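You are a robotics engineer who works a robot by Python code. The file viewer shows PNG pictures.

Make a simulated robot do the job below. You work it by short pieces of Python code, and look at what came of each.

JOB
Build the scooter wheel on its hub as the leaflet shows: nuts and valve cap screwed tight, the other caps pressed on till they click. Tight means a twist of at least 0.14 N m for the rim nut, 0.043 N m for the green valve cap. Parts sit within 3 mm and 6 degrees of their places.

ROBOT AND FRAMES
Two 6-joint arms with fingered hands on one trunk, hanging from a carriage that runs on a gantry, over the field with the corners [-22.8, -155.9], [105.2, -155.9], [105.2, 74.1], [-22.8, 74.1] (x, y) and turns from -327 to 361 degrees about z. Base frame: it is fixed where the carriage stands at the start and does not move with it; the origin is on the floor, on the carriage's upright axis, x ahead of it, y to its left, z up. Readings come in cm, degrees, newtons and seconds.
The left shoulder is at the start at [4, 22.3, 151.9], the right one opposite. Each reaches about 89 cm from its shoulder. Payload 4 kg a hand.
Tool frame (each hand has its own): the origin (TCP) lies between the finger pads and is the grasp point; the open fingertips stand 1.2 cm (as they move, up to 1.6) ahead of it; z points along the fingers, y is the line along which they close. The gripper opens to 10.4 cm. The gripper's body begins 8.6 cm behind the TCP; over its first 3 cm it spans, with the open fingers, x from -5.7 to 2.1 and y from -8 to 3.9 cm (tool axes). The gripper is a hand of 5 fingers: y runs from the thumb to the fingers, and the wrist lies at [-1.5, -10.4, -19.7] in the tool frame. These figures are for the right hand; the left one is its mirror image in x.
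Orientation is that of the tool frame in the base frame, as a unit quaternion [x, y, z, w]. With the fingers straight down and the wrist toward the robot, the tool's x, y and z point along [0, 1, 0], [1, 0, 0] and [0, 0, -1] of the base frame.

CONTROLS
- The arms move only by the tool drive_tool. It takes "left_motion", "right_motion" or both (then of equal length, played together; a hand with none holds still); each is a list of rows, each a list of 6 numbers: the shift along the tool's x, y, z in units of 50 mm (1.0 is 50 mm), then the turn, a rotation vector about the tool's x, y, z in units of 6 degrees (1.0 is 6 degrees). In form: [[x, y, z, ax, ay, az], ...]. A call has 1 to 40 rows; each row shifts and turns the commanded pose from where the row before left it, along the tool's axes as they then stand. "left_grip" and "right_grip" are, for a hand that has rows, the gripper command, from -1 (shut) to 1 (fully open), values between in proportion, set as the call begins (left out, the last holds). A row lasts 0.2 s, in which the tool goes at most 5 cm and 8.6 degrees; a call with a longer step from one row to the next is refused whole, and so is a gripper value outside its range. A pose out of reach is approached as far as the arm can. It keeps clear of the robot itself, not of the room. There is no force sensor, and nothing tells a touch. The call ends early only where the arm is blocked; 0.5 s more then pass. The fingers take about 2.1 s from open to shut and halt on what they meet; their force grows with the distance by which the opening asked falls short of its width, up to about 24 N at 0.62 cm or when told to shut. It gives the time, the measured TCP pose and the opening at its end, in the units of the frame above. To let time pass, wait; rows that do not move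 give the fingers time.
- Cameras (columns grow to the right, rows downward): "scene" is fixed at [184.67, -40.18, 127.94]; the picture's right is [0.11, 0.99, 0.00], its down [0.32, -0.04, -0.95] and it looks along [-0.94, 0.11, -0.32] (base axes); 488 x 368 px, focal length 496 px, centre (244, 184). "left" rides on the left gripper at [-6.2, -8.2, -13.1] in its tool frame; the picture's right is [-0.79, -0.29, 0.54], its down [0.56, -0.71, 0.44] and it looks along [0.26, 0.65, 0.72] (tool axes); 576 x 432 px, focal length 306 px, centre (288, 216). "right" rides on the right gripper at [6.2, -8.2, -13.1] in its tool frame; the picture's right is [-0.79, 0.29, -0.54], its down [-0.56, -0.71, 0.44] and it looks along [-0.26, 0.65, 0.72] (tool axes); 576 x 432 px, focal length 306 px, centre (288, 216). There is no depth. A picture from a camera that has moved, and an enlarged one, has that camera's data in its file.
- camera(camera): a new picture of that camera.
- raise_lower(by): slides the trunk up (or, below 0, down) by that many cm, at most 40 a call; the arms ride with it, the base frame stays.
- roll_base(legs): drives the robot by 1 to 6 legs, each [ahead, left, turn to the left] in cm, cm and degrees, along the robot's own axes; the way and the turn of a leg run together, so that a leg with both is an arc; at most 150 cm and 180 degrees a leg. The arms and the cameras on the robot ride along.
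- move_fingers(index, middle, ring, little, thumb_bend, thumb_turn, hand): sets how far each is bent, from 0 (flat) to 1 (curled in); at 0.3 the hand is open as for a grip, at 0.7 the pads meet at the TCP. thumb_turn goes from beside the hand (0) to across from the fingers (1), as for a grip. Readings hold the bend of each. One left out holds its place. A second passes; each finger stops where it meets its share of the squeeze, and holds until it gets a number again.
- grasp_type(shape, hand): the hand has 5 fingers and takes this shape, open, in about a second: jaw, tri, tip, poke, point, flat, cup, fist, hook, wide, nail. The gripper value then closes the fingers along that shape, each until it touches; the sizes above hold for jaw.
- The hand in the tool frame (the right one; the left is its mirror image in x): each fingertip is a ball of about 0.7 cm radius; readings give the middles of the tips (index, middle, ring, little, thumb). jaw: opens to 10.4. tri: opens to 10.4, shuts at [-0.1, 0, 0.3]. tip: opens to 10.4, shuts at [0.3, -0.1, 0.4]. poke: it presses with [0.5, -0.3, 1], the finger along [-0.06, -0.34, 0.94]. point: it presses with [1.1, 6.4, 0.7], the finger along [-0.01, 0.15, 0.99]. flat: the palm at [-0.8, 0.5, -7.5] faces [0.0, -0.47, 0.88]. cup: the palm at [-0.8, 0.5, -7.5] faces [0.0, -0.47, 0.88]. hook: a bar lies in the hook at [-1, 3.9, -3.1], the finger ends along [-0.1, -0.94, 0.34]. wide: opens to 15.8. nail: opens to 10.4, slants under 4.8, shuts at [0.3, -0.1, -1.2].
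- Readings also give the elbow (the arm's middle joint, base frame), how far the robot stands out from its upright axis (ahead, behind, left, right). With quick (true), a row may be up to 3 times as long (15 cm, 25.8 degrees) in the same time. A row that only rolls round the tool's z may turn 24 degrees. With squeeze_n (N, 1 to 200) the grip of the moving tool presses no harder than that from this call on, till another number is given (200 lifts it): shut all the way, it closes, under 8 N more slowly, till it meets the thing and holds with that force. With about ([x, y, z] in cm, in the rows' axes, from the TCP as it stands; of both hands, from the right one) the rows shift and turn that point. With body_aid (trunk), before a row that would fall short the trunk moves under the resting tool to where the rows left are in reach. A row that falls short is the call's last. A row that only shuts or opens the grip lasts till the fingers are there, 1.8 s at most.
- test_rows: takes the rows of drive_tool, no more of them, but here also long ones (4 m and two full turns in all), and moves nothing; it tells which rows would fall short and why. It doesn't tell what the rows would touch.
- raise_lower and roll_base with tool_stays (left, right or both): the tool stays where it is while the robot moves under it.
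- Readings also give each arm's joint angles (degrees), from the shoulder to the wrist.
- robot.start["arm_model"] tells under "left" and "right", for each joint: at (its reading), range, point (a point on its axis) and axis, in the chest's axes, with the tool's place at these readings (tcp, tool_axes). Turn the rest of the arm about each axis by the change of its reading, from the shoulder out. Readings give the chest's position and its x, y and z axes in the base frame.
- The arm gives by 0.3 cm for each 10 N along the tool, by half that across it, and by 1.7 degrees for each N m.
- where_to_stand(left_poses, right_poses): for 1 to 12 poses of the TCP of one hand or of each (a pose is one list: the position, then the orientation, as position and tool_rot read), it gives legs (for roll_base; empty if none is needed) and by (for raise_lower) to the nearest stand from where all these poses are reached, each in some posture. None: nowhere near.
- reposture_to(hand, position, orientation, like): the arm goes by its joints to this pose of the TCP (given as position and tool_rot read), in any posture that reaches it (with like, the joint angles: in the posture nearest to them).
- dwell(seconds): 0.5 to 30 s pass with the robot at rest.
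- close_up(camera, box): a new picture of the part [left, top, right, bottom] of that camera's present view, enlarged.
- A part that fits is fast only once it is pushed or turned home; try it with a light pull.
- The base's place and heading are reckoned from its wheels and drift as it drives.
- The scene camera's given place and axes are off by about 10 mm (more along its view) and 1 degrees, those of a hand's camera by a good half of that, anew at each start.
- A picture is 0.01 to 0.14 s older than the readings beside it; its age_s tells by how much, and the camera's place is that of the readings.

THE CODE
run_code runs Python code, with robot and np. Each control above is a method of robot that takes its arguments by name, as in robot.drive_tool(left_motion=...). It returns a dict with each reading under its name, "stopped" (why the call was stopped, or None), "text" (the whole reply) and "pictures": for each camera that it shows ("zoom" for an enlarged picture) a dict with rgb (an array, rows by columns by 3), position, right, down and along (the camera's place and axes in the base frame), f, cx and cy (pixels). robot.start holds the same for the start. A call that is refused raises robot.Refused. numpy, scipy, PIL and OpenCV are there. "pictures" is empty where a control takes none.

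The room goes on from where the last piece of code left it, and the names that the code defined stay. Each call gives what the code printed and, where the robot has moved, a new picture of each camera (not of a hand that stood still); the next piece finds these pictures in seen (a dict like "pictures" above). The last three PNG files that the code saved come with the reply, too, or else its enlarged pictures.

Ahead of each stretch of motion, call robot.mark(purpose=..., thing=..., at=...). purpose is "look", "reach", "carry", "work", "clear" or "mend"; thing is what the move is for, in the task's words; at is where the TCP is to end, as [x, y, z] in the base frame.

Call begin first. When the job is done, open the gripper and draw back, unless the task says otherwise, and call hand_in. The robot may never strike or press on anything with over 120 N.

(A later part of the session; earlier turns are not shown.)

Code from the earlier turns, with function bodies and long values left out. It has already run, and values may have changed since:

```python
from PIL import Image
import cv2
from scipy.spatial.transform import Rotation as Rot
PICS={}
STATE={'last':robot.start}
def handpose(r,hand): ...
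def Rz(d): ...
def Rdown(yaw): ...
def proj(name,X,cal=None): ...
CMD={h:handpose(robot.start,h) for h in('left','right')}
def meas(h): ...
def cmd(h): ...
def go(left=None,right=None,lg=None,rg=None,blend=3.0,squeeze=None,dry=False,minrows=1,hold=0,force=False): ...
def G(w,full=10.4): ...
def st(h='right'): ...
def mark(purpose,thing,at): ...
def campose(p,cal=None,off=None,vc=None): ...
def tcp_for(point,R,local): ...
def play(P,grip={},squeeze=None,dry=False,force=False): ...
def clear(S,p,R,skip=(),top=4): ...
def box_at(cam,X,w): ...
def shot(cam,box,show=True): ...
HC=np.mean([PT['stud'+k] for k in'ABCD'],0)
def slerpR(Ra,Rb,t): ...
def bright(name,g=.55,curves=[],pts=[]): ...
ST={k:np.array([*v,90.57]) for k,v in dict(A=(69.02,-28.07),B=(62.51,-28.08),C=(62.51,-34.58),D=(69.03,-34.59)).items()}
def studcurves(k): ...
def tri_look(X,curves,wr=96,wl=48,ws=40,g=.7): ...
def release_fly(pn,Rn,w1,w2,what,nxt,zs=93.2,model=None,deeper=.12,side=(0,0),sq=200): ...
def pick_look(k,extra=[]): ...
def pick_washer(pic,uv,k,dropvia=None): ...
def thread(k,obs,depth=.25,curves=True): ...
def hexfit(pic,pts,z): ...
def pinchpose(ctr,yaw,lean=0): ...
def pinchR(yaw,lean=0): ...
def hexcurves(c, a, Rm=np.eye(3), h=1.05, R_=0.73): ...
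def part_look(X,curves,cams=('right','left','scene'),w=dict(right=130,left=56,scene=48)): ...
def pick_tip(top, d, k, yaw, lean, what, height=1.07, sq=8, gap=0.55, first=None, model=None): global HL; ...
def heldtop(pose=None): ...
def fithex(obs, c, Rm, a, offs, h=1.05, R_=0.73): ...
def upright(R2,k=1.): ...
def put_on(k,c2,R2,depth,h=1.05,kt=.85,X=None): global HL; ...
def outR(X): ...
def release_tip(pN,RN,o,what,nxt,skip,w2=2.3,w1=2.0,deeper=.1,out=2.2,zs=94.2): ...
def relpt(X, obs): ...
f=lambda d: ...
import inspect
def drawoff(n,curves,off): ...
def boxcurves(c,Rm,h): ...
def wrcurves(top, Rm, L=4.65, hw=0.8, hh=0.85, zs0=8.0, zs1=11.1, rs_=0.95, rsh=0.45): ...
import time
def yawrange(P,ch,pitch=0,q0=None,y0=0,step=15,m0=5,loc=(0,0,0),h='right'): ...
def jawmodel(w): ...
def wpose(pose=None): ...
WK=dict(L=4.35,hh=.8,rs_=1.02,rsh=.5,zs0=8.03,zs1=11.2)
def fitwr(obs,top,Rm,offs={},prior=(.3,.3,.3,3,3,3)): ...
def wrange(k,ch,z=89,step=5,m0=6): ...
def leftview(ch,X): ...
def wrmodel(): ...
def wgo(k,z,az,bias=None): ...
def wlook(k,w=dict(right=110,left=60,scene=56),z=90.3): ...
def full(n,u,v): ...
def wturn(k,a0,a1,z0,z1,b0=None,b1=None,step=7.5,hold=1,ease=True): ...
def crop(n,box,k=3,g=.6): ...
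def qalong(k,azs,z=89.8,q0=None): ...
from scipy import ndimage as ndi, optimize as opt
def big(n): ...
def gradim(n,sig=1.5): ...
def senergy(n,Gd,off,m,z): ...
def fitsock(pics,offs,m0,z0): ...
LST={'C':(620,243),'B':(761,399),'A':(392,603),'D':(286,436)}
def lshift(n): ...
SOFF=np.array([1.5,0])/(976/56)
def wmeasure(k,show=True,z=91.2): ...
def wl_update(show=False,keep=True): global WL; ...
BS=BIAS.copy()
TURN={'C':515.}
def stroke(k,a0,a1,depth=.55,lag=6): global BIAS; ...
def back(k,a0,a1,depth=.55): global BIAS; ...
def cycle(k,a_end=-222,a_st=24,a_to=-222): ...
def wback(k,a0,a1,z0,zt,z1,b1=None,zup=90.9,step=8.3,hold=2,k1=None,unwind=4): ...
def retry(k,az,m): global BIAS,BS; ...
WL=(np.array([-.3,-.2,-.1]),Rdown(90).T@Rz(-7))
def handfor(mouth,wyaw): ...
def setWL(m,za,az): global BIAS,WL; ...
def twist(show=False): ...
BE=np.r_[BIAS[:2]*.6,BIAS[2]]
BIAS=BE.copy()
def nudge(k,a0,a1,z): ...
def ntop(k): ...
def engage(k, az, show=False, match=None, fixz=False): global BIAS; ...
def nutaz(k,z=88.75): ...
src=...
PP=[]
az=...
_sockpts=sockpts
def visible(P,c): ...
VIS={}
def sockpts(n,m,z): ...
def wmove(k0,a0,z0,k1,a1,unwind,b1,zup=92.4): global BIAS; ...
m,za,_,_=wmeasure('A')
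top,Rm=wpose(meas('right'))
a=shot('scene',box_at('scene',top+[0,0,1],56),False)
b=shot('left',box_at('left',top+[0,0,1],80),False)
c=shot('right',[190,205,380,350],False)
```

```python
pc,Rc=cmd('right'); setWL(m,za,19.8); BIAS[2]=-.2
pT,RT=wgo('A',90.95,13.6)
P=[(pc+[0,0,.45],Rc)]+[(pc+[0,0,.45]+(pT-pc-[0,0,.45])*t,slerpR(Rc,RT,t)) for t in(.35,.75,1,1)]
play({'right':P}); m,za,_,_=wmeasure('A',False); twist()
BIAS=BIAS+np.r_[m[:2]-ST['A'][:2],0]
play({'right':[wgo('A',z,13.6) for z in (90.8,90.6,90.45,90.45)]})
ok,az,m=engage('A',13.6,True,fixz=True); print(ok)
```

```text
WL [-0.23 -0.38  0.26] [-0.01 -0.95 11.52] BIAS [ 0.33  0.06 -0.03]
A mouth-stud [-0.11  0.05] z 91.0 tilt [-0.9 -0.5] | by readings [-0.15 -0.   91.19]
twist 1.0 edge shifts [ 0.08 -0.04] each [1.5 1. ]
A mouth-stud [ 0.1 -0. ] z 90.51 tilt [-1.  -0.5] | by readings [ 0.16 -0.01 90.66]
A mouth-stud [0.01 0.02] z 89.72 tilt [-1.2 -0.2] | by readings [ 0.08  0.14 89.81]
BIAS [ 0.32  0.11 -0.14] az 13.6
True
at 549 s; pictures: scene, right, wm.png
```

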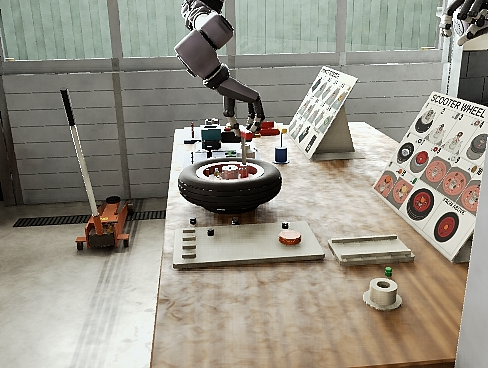

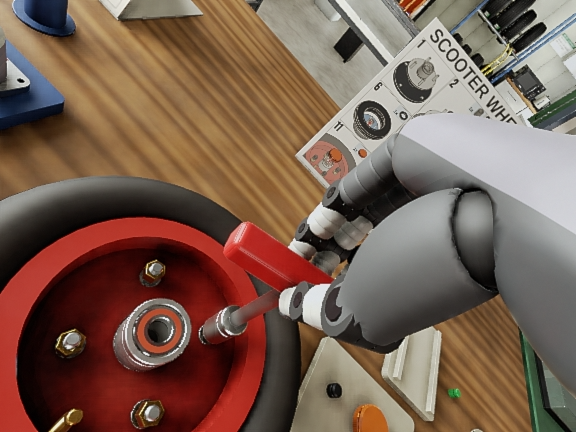

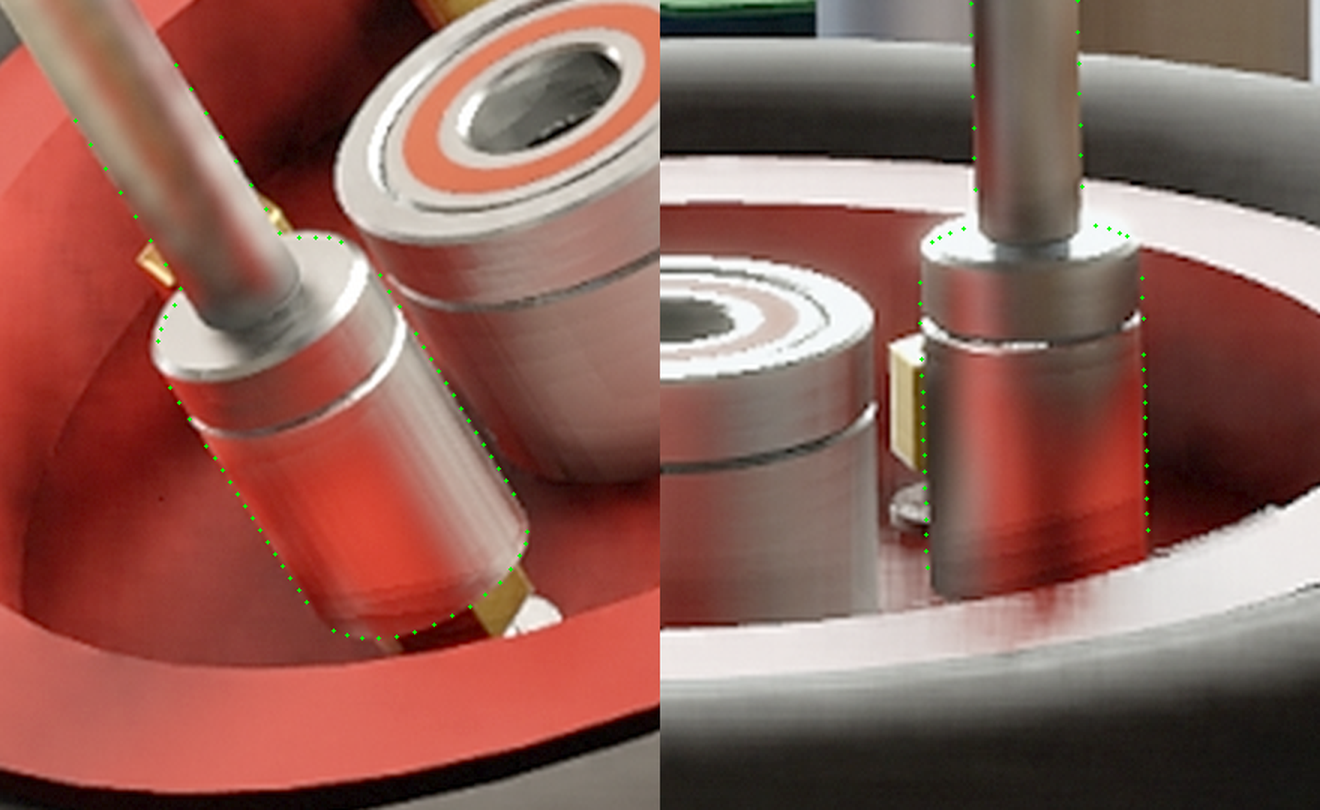

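```python
LAG=5.5
def stroke(k,a0,a1,depth=.55):
    global BIAS,BS
    b0=BIAS.copy(); BS=b0.copy(); be=np.r_[BE[:2],b0[2]]; zA=ntop(k)-depth; TURN[k]+=abs(a1-a0)-LAG; z1=ntop(k)-depth
    n=int(np.ceil(abs(a1-a0)/8.2)); w=np.ones(n+2); w[0]=w[-1]=.4; T=np.cumsum(w)/w.sum(); f=abs(a1-a0)/245
    P=[wgo(k,zA,a0,b0)]+[wgo(k,zA+(z1-zA)*t,a0+(a1-a0)*t,b0+(be-b0)*t*f) for t in T]
    play({'right':P+[P[-1]]}); BIAS=b0+(be-b0)*f; p,R_=meas('right'); q,S_=cmd('right'); r=STATE['last']
    print('stroke',k,TURN[k],'lag',np.degrees(Rot.from_matrix(R_@S_.T).as_rotvec()).round(2),'err',(p-q).round(2),'tips y',[t[1] for t in r['right_fingertips']],end=' '); return twist()
def back(k,a0,a1,depth=.55):
    global BIAS
    wback(k,a0,a1,ntop(k)-depth,ntop(k),ntop(k)+.35,BS,zup=max(ntop(k)+.8,90.85),hold=1); BIAS=BS.copy()
def hook(k,a,match):
    ok,a2,m=engage(k,a,True,match=match,fixz=True)
    if not ok:
        global BIAS
        zt=ntop(k); b0=BIAS.copy(); BIAS=BIAS+np.r_[m[:2]-ST[k][:2],0]; print('again')
        play({'right':[wgo(k,zt+.15,a2,b0),wgo(k,zt+.3,a2),wgo(k,zt+.3,a2)]})
        ok,a2,m=engage(k,a2,True)
        if not ok: raise RuntimeError('not engaged')
    return a2
def cycle(k,a_end,tw,a_to):
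    match=a_end+tw+4.5+240
    back(k,a_end,match-max(tw-1,-2)); a=hook(k,match-max(tw-1,-2),match)
    return stroke(k,a,a_to)
BE=np.array([.2,.05,0])
tw=stroke('A',13.6,-216)
tw=cycle('A',-216,tw,-216)
```

```text
stroke A 224.1 lag [ 0.74 -0.75 -0.43] err [ 0.22  0.02 -0.25] tips y [0.96, 1.02, 1.0, 0.73, -1.44] twist 0.0 edge shifts [0.23 0.12] each [0. 0.]
right t 563.0 pos [ 68.49 -27.94 101.8 ] err [ 0.19  0.05 -0.26] roterr [ 0.42 -0.72 -0.15] w 0.73 bend [0.69, 0.68, 0.68, 0.71, 0.65, 1.0] 
  tips [[0.58, 0.91, 0.38], [-1.05, 1.02, 0.42], [-2.7, 1.2, 0.03], [-4.52, 0.73, -1.3], [-0.1, -1.42, 0.31]] q [-9.8, 31.4, 0.0, 99.1, 68.5, -102.7, -111.9]
A mouth-stud [-0.11  0.17] z 90.07 tilt [-0.9 -1.6] | by readings [ 0.01  0.02 90.25]
twist 0.5 edge shifts [0.09 0.02] each [0.5 1. ]
A mouth-stud [ 0.03 -0.02] z 89.61 tilt [-0.9 -1.3] | by readings [ 0.1  -0.09 89.55]
BIAS [ 0.21  0.29 -0.26] az 28.0
stroke A 462.6 lag [ 0.37 -0.76 -0.53] err [ 0.09  0.1  -0.39] tips y [0.88, 1.02, 0.94, 0.73, -1.47] twist -1.0 edge shifts [ 0.08 -0.01] each [-1.  -0.5]
at 571 s; pictures: scene, right, wm.png
```

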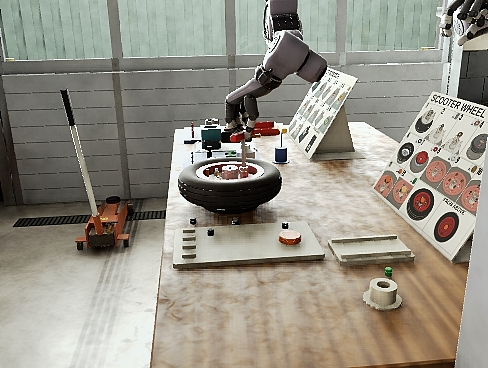

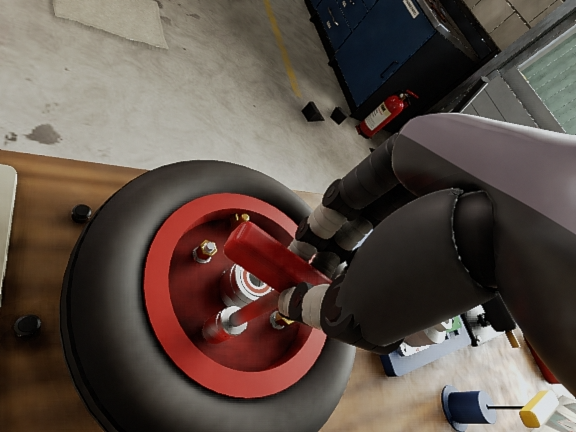

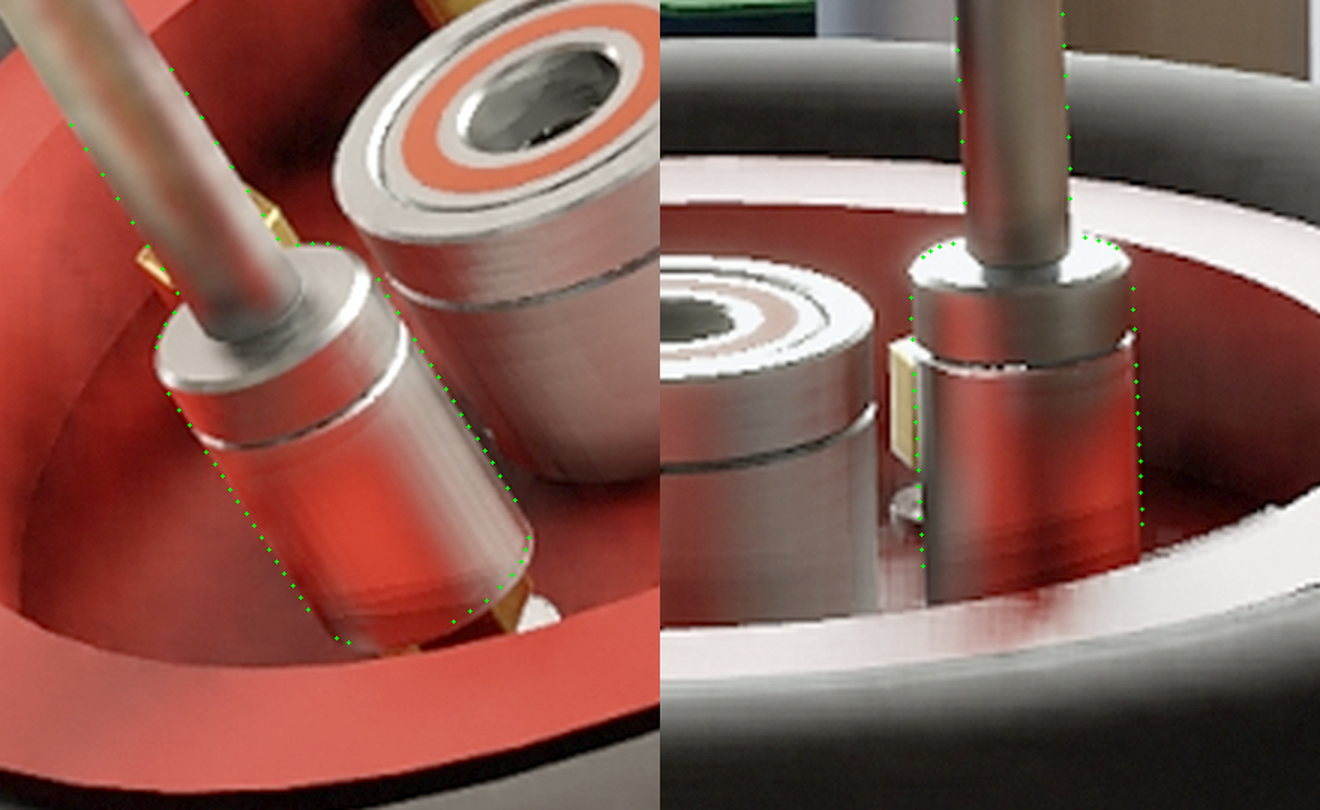

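```python
src=inspect.getsource(engage).replace('m[2]-(zt+.35)','m[2]-(zt+.45)'); exec(src)
def back(k,a0,a1,depth=.55):
    global BIAS
    wback(k,a0,a1,ntop(k)-depth,ntop(k),ntop(k)+.45,BS,zup=max(ntop(k)+.8,90.85),hold=2); BIAS=BS.copy()
def cycle(k,a_end,tw,a_to,by=240):
    match=a_end+tw+4.5+by
    back(k,a_end,match-tw); a=hook(k,match-tw,match)
    return stroke(k,a,a_to)
for i in range(3): tw=cycle('A',-216,tw,-216)
top,Rm=wpose(meas('right')); a=shot('scene',box_at('scene',top+[0,0,1],56),False); bright(a,.7,wrcurves(top+[0,0,.15],Rm,**WK))
```

```text
right t 578.8 pos [ 68.66 -28.02 101.72] err [ 0.25  0.14 -0.48] roterr [ 0.26 -0.6  -0.45] w 0.69 bend [0.69, 0.68, 0.68, 0.71, 0.65, 1.0] 
  tips [[0.63, 0.98, 0.41], [-1.05, 1.02, 0.42], [-2.69, 0.85, 0.13], [-4.52, 0.73, -1.3], [0.02, -1.47, 0.36]] q [-9.9, 31.8, 0.0, 99.0, 69.0, -101.7, -110.8]
A mouth-stud [ 0.01 -0.08] z 89.99 tilt [-0.7 -1.1] | by readings [ 0.16 -0.09 90.17]
twist -2.0 edge shifts [-0.13 -0.22] each [-2. -2.]
A mouth-stud [ 0.04 -0.01] z 89.44 tilt [-0.7 -1.3] | by readings [ 0.12 -0.16 89.56]
BIAS [ 0.22  0.21 -0.38] az 29.5
stroke A 702.6 lag [ 0.63 -0.35 -0.32] err [ 0.19 -0.04 -0.63] tips y [0.98, 1.02, 0.84, 0.73, -1.47] twist -2.5 edge shifts [ 0.   -0.07] each [-2.5 -2. ]
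right t 594.4 pos [ 68.64 -27.88 101.6 ] err [ 0.23  0.2  -0.64] roterr [ 0.71 -0.49 -0.45] w 0.66 bend [0.68, 0.68, 0.68, 0.71, 0.65, 1.0] 
  tips [[0.63, 0.98, 0.41], [-1.05, 1.02, 0.42], [-2.77, 0.89, 0.15], [-4.52, 0.73, -1.3], [0.02, -1.47, 0.36]] q [-9.6, 31.6, 0.0, 98.4, 69.1, -101.9, -111.3]
A mouth-stud [0.01 0.01] z 89.76 tilt [-0.7 -1.1] | by readings [ 0.11  0.14 90.05]
twist -3.0 edge shifts [-0.13 -0.18] each [-3.  -2.5]
A mouth-stud [-0.    0.01] z 89.27 tilt [-0.7 -1.1] | by readings [ 0.07  0.06 89.44]
BIAS [ 0.22  0.22 -0.5 ] az 29.0
stroke A 942.1 lag [ 0.51 -0.32 -0.57] err [ 0.2   0.12 -0.65] tips y [0.98, 1.02, 0.92, 0.73, -1.47] twist -3.0 edge shifts [ 0.02 -0.03] each [-3.  -2.5]
right t 609.8 pos [ 68.65 -28.05 101.61] err [ 0.25  0.05 -0.66] roterr [ 0.57 -0.4  -0.67] w 0.63 bend [0.68, 0.68, 0.69, 0.71, 0.65, 1.0] 
  tips [[0.63, 0.98, 0.41], [-1.02, 0.94, 0.34], [-2.71, 0.92, -0.01], [-4.52, 0.73, -1.3], [0.02, -1.47, 0.36]] q [-9.6, 31.7, 0.0, 98.2, 69.2, -101.8, -111.3]
A mouth-stud [ 0.03 -0.06] z 89.99 tilt [-0.9 -1.5] | by readings [ 0.11 -0.06 90.06]
twist -3.0 edge shifts [-0.22 -0.24] each [-3. -3.]
A mouth-stud [ 0.02 -0.02] z 89.14 tilt [-0.9 -1.7] | by readings [ 0.01 -0.06 89.41]
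BIAS [ 0.26  0.17 -0.62] az 28.5
stroke A 1181.1 lag [ 0.58 -0.46 -0.57] err [ 0.24  0.   -0.87] tips y [0.94, 0.94, 0.92, 0.73, -1.28] twist -3.0 edge shifts [-0.07 -0.1 ] each [-3.  -2.5]
at 618 s; pictures: scene, right, wm.png, Sx366.png
```

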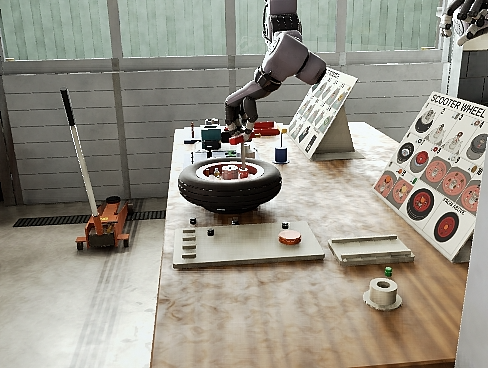

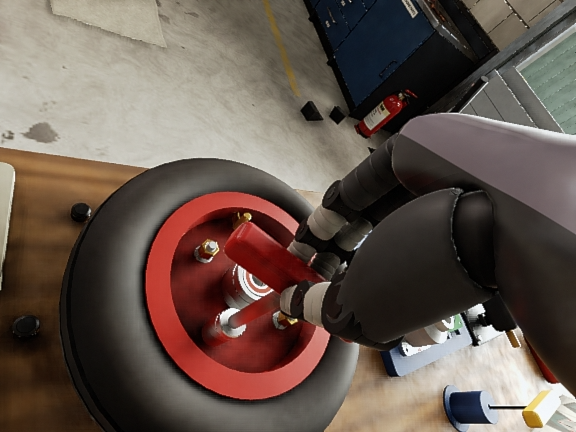

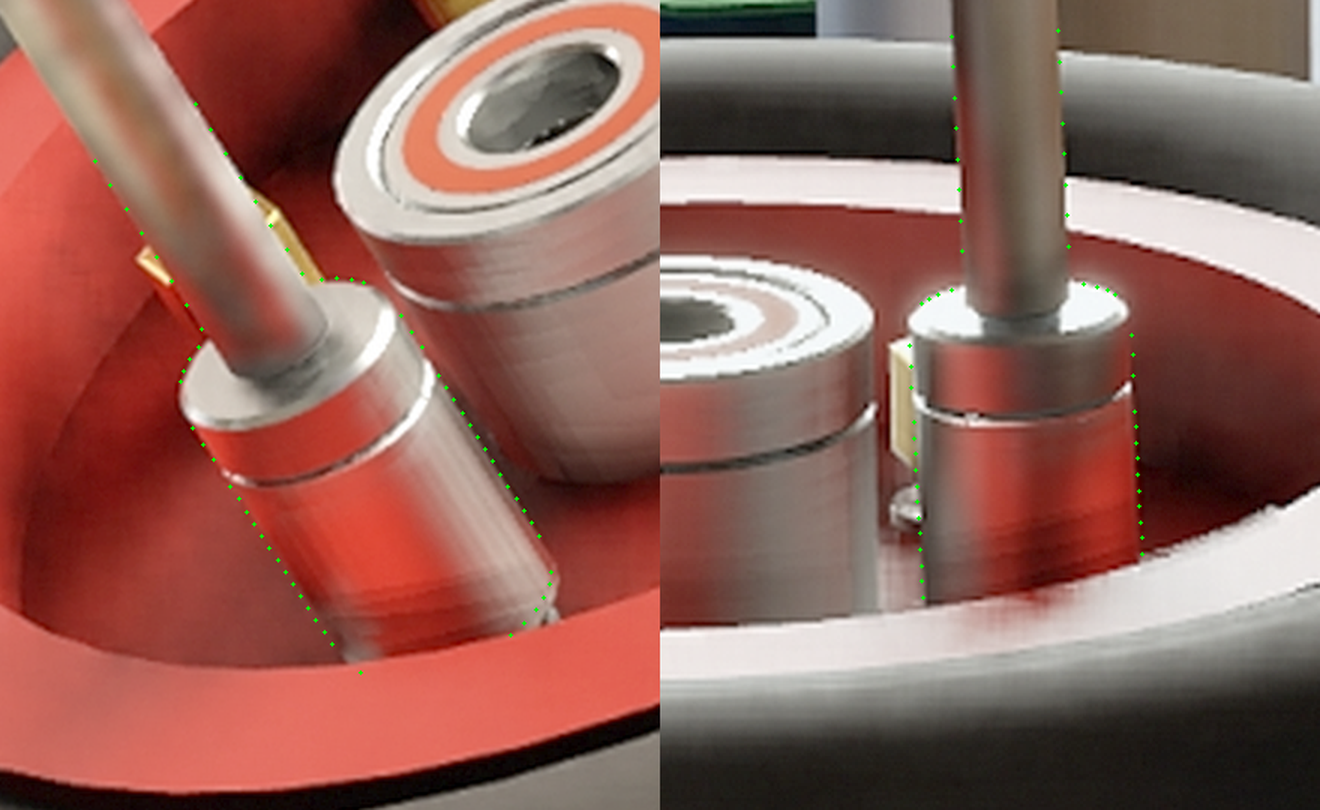

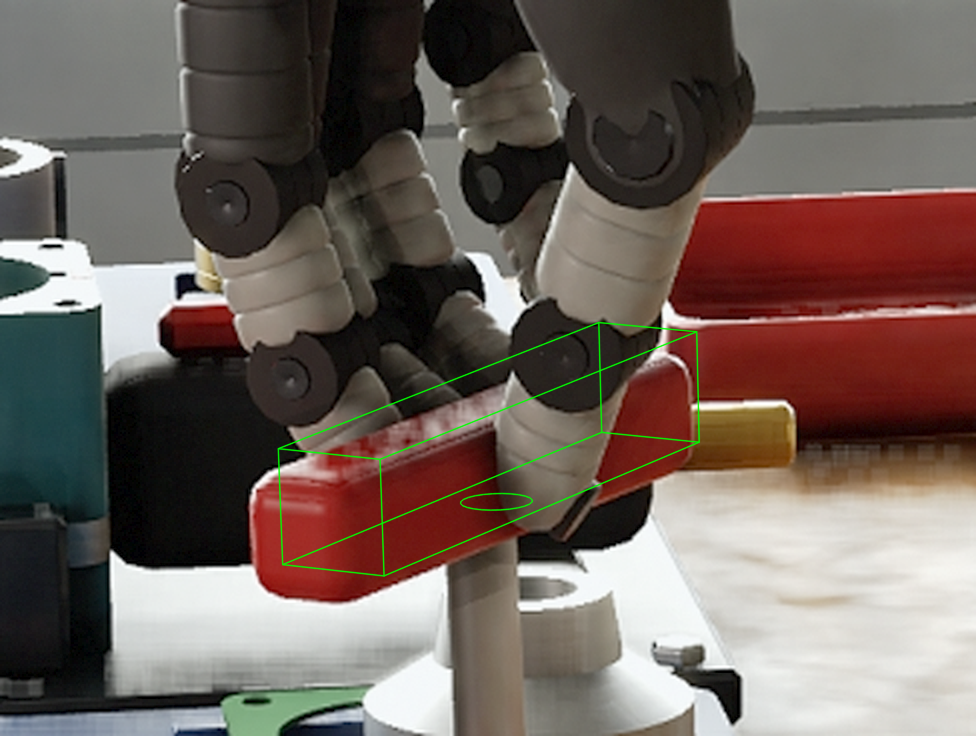

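```python
m,za,_,_=wmeasure('A'); print(cmd('right')[0],meas('right')[0])
```

```text
A mouth-stud [ 0.02 -0.01] z 89.01 tilt [-0.6 -1.6] | by readings [ 0.14  0.07 88.89]
[ 68.79 -28.56 101.31] [ 69.03 -28.56 100.44]
at 618 s; pictures: wm.png
```

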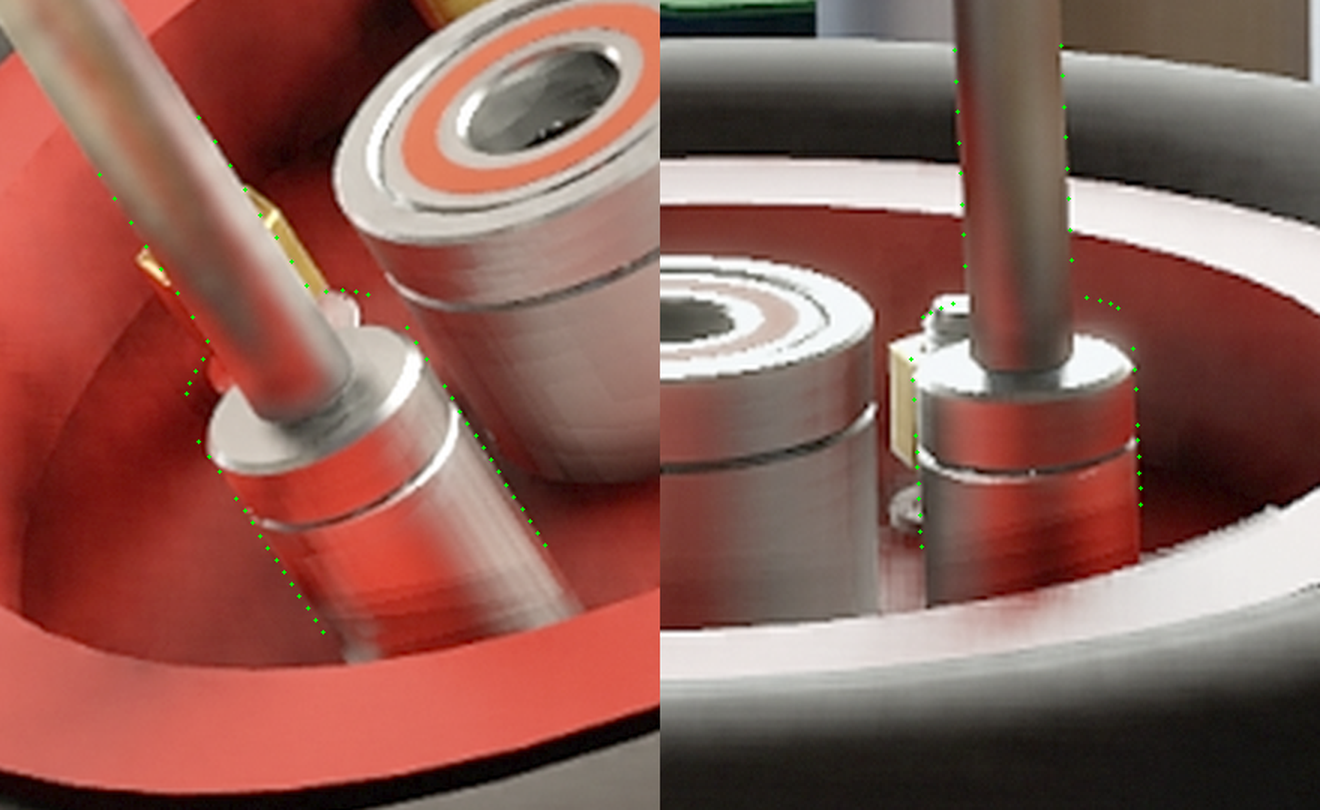

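```python
for v in (0,-.0004,-.0014,-.004,-.014):
    t=robot.test_rows(right_motion=[[0,0,v,0,0,0]]*40); print(v,t['text'].split('(base frame):')[-1][:70])
for v in (.004,.014):
    t=robot.test_rows(right_motion=[[0,0,0,v,0,0]]*40); print(v,t['text'].split('(base frame):')[-1][:170])
print(t.keys()); r=STATE['last']; pr,Rr_=handpose(r,'right'); print((pr+np.array(r['right_fingertips'])@Rr_.T).round(2)); print((CMD['right'][0]+np.array(r['right_fingertips'])@CMD['right'][1].T).round(2))
```

```text
0  [[69.0, -29.8, 100.0], [67.7, -28.9, 100.1], [66.3, -27.9, 100.5], [6
-0.0004  [[69.0, -29.8, 100.0], [67.7, -28.9, 100.1], [66.3, -27.9, 100.5], [6
-0.0014  [[69.0, -29.8, 100.4], [67.7, -28.9, 100.5], [66.3, -27.9, 100.9], [6
-0.004  [[69.0, -29.8, 100.8], [67.7, -28.9, 100.9], [66.3, -27.9, 101.3], [6
-0.014  [[69.1, -29.8, 102.8], [67.8, -28.9, 102.9], [66.4, -27.9, 103.3], [6
0.004  [[69.0, -29.8, 100.0], [67.7, -28.9, 100.1], [66.3, -27.9, 100.5], [65.0, -26.7, 101.8], [69.7, -27.7, 100.1]]
0.014  [[69.0, -29.8, 100.0], [67.7, -28.9, 100.0], [66.3, -27.9, 100.5], [65.0, -26.7, 101.8], [69.7, -27.6, 100.1]]
dict_keys(['stopped', 'text', 'every row is in reach', 'right fingertips at the last pose, as now bent (base frame)', 'pictures'])
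[[ 68.99 -29.86 100.08]
 [ 67.63 -28.87 100.16]
 [ 66.29 -27.86 100.54]
 [ 64.98 -26.62 101.85]
 [ 69.69 -27.62 100.09]]
[[ 68.76 -29.86 100.97]
 [ 67.39 -28.89 101.04]
 [ 66.04 -27.89 101.42]
 [ 64.73 -26.65 102.74]
 [ 69.44 -27.62 100.95]]
at 618 s; pictures: scene
```

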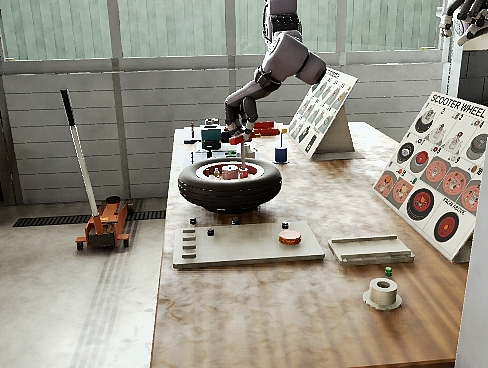

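```python
def tipsafter(rows,h='right'):
    t=robot.test_rows(**{h+'_motion':rows}); k=[k for k in t if 'fingertips' in k]; return np.array(t[k[0]]) if k else t['text']
T0=tipsafter([[0]*6])
print(tipsafter([[20,0,0,0,0,0]]))
for v in (0,.0006,.001,.004,.01,.0166667):
    T=tipsafter([[0,0,0,v,0,0]]*39+[[0,0,-40,0,0,0]]); print(v,T if isinstance(T,str) else T.mean(0).round(2))
```

```text
[[150.  -88.4  97.8]
 [148.7 -87.5  97.8]
 [147.3 -86.5  98.3]
 [146.  -85.2  99.6]
 [150.7 -86.2  97.8]]
Traceback (most recent call last):
  File "code315", line 6, in <module>
    T=tipsafter([[0,0,0,v,0,0]]*39+[[0,0,-40,0,0,0]]); print(v,T if isinstance(T,str) else T.mean(0).round(2))
  File "code315", line 2, in tipsafter
    t=robot.test_rows(**{h+'_motion':rows}); k=[k for k in t if 'fingertips' in k]; return np.array(t[k[0]]) if k else t['text']
Refused: -40 is not a number from -30 to 30
at 618 s; pictures: scene
```

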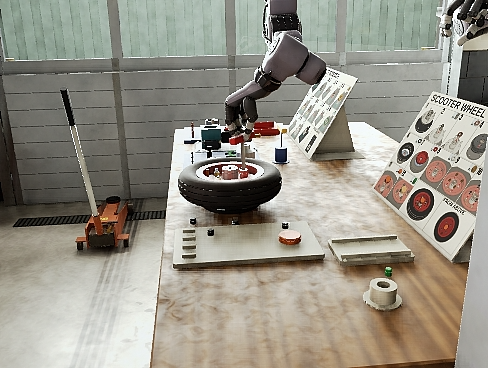

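```python
t0=time.time(); b_=None
for v in (0,.0006,.001,.004,.01):
    T=tipsafter([[0,0,0,v,0,0]]*39+[[0,0,-30,0,0,0]]).mean(0); b_=T if b_ is None else b_; print(v,'deg per row asked',v*6,'got',np.degrees(np.linalg.norm(T-b_)/150)/39)
print(time.time()-t0)
```

```text
0 deg per row asked 0 got 0.0
0.0006 deg per row asked 0.0036 got 0.0
0.001 deg per row asked 0.006 got 0.009801982532768688
0.004 deg per row asked 0.024 got 0.019754099568396733
0.01 deg per row asked 0.06 got 0.05987551100378821
2.612891674041748
at 618 s; pictures: scene
```

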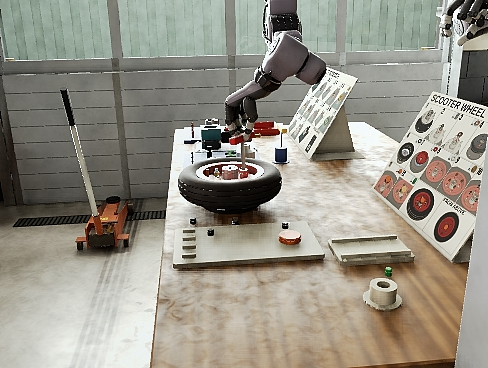

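```python
def torows(p,R,poses):
    rows=[]
    for q,S in poses:
        d=np.round(R.T@(q-p),2); a=np.round(np.degrees(Rot.from_matrix(R.T@S).as_rotvec()),2)
        rows.append([float(x) for x in np.r_[d/5,a/6]]); p,R=p+R@d,R@Rot.from_rotvec(np.radians(a)).as_matrix()
    return rows
def truesync(h='right'):
    T0=tipsafter([[0]*6],h); X_=(tipsafter([[30,0,0,0,0,0]],h)-T0).mean(0); Z_=(T0-tipsafter([[0,0,-30,0,0,0]],h)).mean(0)
    R_=Rot.align_vectors([X_,Z_],[[1,0,0],[0,0,1]])[0].as_matrix(); p=(T0-np.array(STATE['last'][h+'_fingertips'])@R_.T).mean(0)
    print('true - tracked',(p-CMD[h][0]).round(2),np.degrees(Rot.from_matrix(R_@CMD[h][1].T).as_rotvec()).round(2)); CMD[h]=(p,R_)
truesync(); st('right')
# the groove helps the height fit where the mouth is hidden
def groove_z(n,off,m,za,rng=.7):
    im=(big(n)/255.)**.6; g=ndi.gaussian_filter(im.mean(2),1.0); c=campose(PICS[n])[0]; v=m+za*2.5-c; v-=za*(v@za); v/=np.linalg.norm(v); s=np.cross(za,v)
    a=np.radians(np.linspace(-50,50,25))[:,None]; r=(-v*np.cos(a)+s*np.sin(a))*1.03; H_=np.arange(-rng,rng,.01)
    F=np.array([ndi.map_coordinates(g,(proj(n,m+za*(2.45+h)+r)+off-.5).T[::-1],order=1) for h in H_])
    E=np.abs(ndi.gaussian_filter1d(F,3,axis=0,order=2)); E=np.median(E,1); return H_[ndi.gaussian_filter1d(E,4).argmax()]
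for lab,(n_,mm) in {'now':(None,None)}.items():
    m,za,Np,offs=wmeasure('A',False); print([groove_z(n,offs[n],m,za) for n in Np])
```

```text
true - tracked [ 0.26 -0.03 -0.92] [ 0.68 -0.3  -0.62]
right t 618.0 pos [ 69.03 -28.56 100.44] err [-0.02  0.03  0.05] roterr [-0.1  -0.16  0.05] w 0.5 bend [0.69, 0.69, 0.69, 0.71, 0.66, 1.0] 
  tips [[0.66, 0.94, 0.38], [-1.02, 0.94, 0.34], [-2.71, 0.92, -0.01], [-4.52, 0.73, -1.3], [-0.08, -1.28, 0.3]] q [-7.9, -3.2, 0.0, 90.7, -34.7, -106.5, 123.2]
A mouth-stud [ 0.02 -0.01] z 89.01 tilt [-0.6 -1.6] | by readings [ 0.14  0.07 88.89]
[np.float64(-0.37999999999999967), np.float64(-0.35999999999999965)]
at 618 s; pictures: scene, 1350_zoom.png, 1351_zoom.png
```

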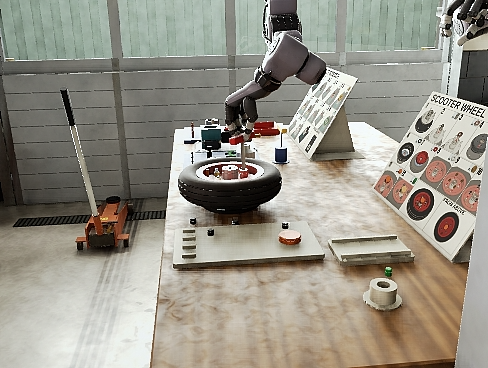

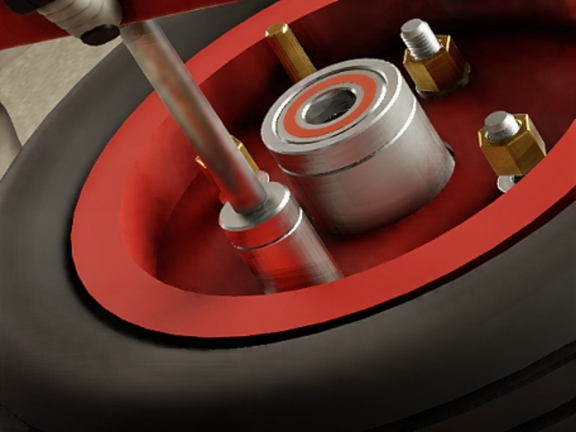

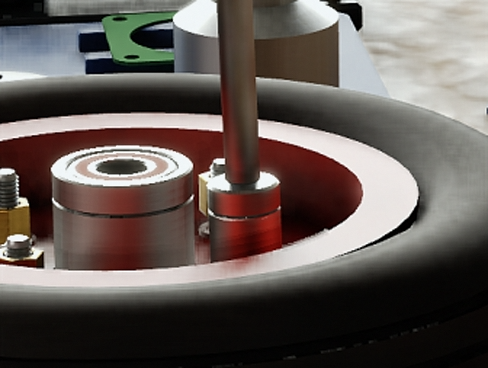

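```python
GL=np.array([-.4,-.15,-.1])
def swingback(k,haz,by=180):
    # the wrench stands on the washer; haz: its handle's azimuth
    pc,Rc=cmd('right'); y0=haz+90+5; HT=np.r_[ST[k][:2],99.99]; R0=Rdown(y0); D=R0.T@Rc; rv0=Rot.from_matrix(D).as_rotvec(); off=pc-tcp_for(HT,Rc,GL)
    mark('work','wrench',tcp_for(HT,Rdown(y0+by),GL))
    P=[(pc,Rc),(pc,Rc),(pc+[0,0,.3],Rc),(pc+[0,0,1.0],Rc),(pc+[0,0,1.7],Rc)]
    n=int(np.ceil(by/8.0)); w=np.ones(n+2); w[0]=w[-1]=.35; w[1]=w[-2]=.75; T=np.cumsum(w)/w.sum()
    for i,t in enumerate(T):
        u=max(0,1-t*3); R_=Rdown(y0+by*t)@Rot.from_rotvec(rv0*u).as_matrix(); P.append((tcp_for(HT,R_,GL)+np.r_[off[:2]*u,min(2.5,off[2]+1.7+.4*(i+1))],R_))
    play({'right':P+[P[-1]]},{'right':G(4.6)}); st('right')
swingback('A',-219.6)
X=np.r_[ST['A'][:2],97]
a=shot('scene',box_at('scene',X,110),False); b=shot('left',box_at('left',X,150),False); c=shot('right',[190,215,410,380],False)
for n in(a,b,c): bright(n,.7,wrcurves(np.r_[ST['A'][:2],99.99],Rz(-39.6),**{**WK,'zs0':8.15,'zs1':11.43}))
print(a,b,c)
```

```text
right t 625.9 pos [ 68.8  -27.89 102.45] err [ 0.04 -0.16  0.06] roterr [-0.29 -0.15 -0.01] w 4.58 bend [0.53, 0.52, 0.52, 0.52, 0.52, 1.0] 
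  tips [[0.79, 2.96, 0.36], [-1.02, 3.03, 0.42], [-2.93, 3.1, 0.12], [-5.05, 3.09, -1.2], [-0.06, -3.11, 0.34]] q [-33.0, 41.8, 0.0, 114.8, 64.2, -49.7, -52.3]
Sx371 Lx372 Rx373
at 626 s; pictures: scene, right, Sx371.png, Lx372.png, Rx373.png
```

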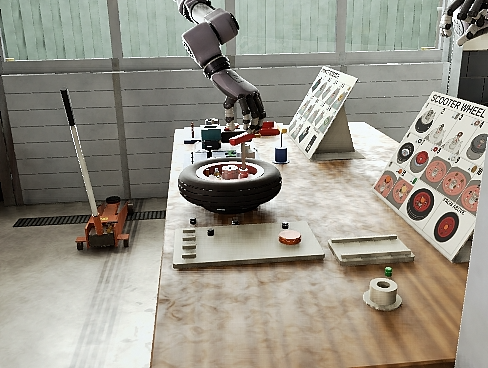

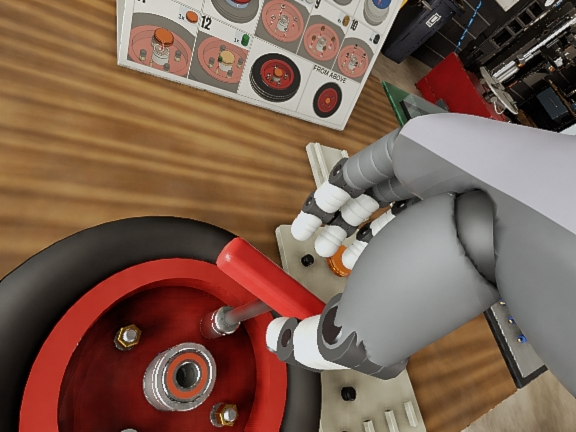

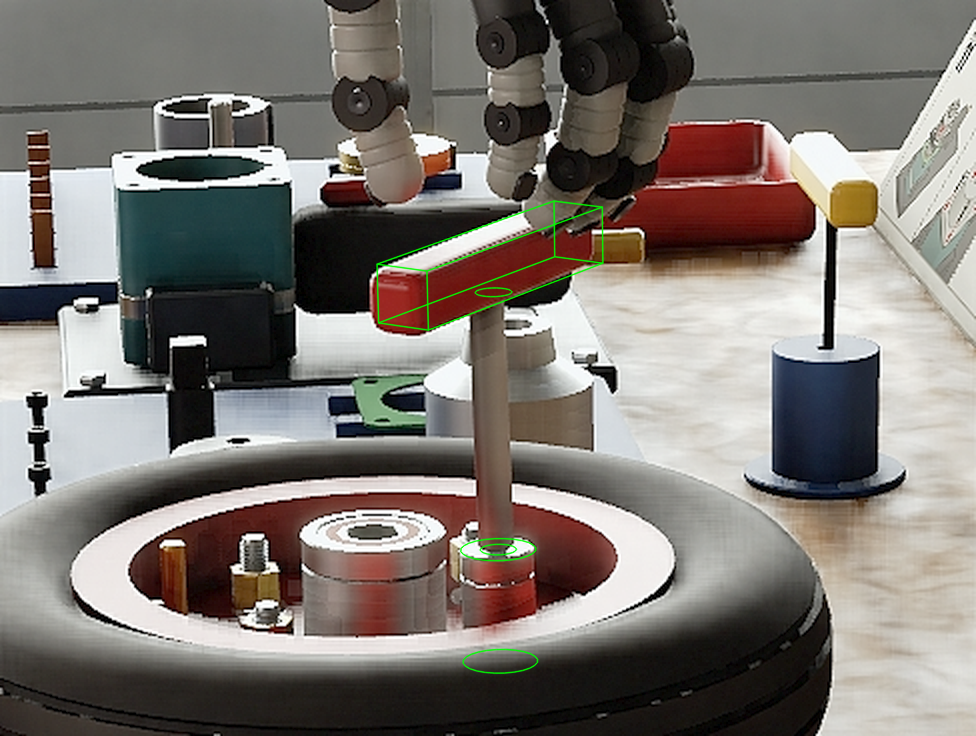

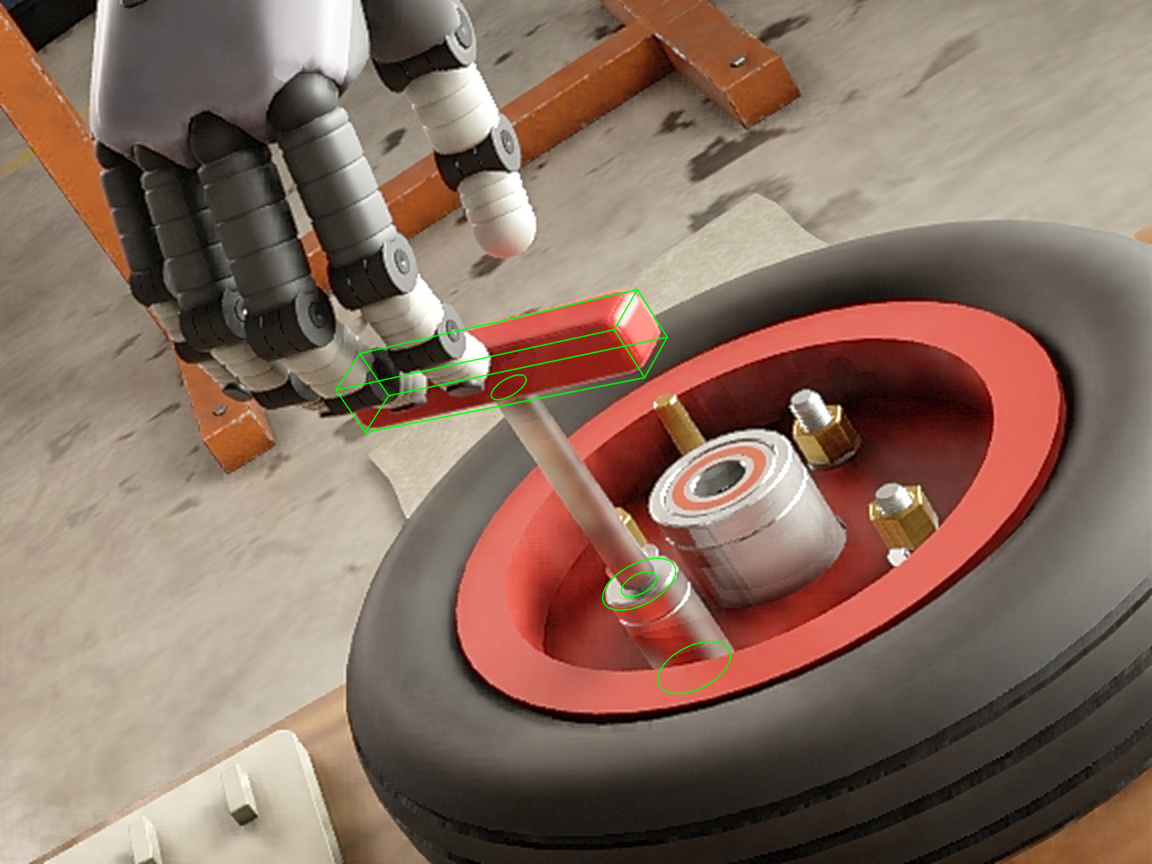

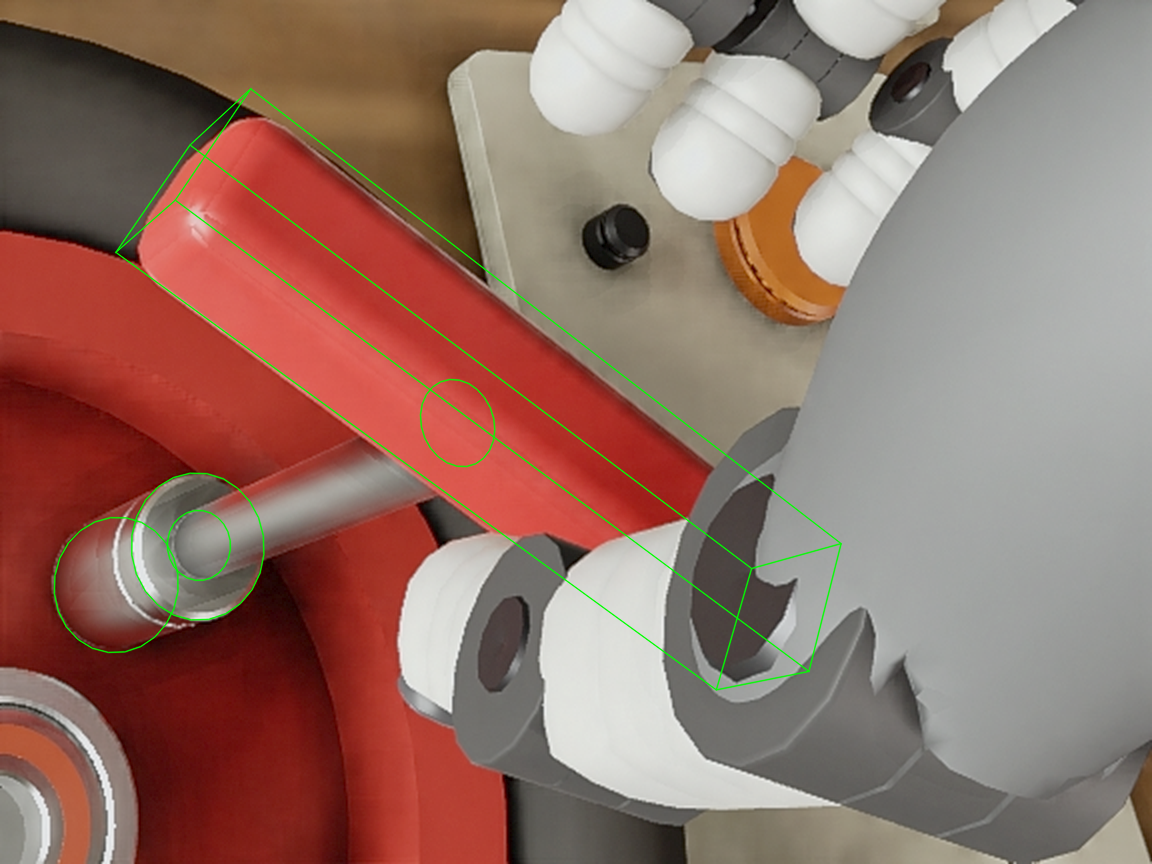

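```python
def wmeasure(k,show=True,z=91.2):
    top,Rm=wpose(meas('right')); X=np.r_[ST[k][:2],z]
    nl=shot('left',box_at('left',X,76),False); ns=shot('scene',box_at('scene',X+[0,0,.6],56),False)
    offs={nl:lshift(nl)(LST[k])-proj(nl,ST[k]),ns:SOFF*PICS[ns]['f']*PICS[ns]['scale']/496}
    m0=top-Rm[:,2]*11.28; g=[groove_z(n,offs[n],m0,Rm[:,2],.6) for n in(nl,ns)]; m1=m0+[0,0,g[1]-GZ]
    m,za=fitsock([nl,ns],offs,m1,Rm[:,2]); g=[groove_z(n,offs[n],m,za,.6)-GZ for n in(nl,ns)]; zf=m[2]
    if abs(g[0]-g[1])<.12: m=m+za*np.mean(g)
    print(k,'mouth-stud',(m[:2]-ST[k][:2]).round(2),'z',m[2].round(2),'(edges',zf.round(2),'groove',np.round(g,2),') tilt',np.degrees(za[:2]).round(1),'| by readings',(m0-np.r_[ST[k][:2],0]).round(2))
    ims=[]
    for n in(nl,ns):
        im=(255*(big(n)/255.)**.7).astype(np.uint8); P,T,W=sockpts(n,m,za)
        for u,v in proj(n,P[W>0])+offs[n]: cv2.circle(im,(int(u),int(v)),1,(0,255,0),-1)
        u,v=(proj(n,np.r_[ST[k][:2],90.6])+offs[n]).astype(int); h=300; im=np.pad(im,((h,h),(h,h),(0,0))); ims.append(im[v+h-330:v+h+210,u+h-250:u+h+190])
    Image.fromarray(np.hstack(ims)).resize((1100,675),Image.LANCZOS).save('wm.png')
    return m,za,(nl,ns),offs
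GZ=.05
def regrip(k,haz):
    global WL
    Rg=Rdown(haz+95); pG=tcp_for(np.r_[ST[k][:2],99.99],Rg,GL)
    go(right=[(pG,Rg,.7)]); play({'right':[(pG,Rg)]*7},{'right':-1},squeeze=200); st('right')
    WL=(GL+[0,-.05,.15],Rdown(90).T@Rz(-5)); tw=twist(); m,za,_,_=wmeasure(k)
    top,Rm=wpose(meas('right')); a=np.degrees(np.arctan2(Rm[1,0],Rm[0,0]))+tw; setWL(np.r_[m[:2],88.56],za,a); print('az',a); return a
az=regrip('A',-39.6)
```

```text
right t 629.8 pos [ 68.59 -27.76  99.81] err [-0.17 -0.03 -0.08] roterr [-0.1  -0.33 -0.12] w 1.07 bend [0.65, 0.66, 0.68, 0.7, 0.65, 1.0] 
  tips [[0.68, 1.4, 0.44], [-0.97, 1.17, 0.43], [-2.71, 0.98, -0.03], [-4.42, 0.73, -1.22], [0.06, -1.45, 0.33]] q [-30.4, 37.1, 0.0, 109.9, 63.8, -51.4, -57.4]
twist -5.0 edge shifts [0.18 0.03] each [-5.  -4.5]
A mouth-stud [ 0.01 -0.01] z 88.6 (edges 89.01 groove [-0.44 -0.39] ) tilt [ 0.5 -1.1] | by readings [-0.14 -0.09 88.48]
WL [-0.75 -0.15 -0.03] [-0.48 -0.05 11.25] BIAS [-0.11 -0.05 -0.08]
az -44.716411183498565
at 630 s; pictures: scene, right, wm.png
```

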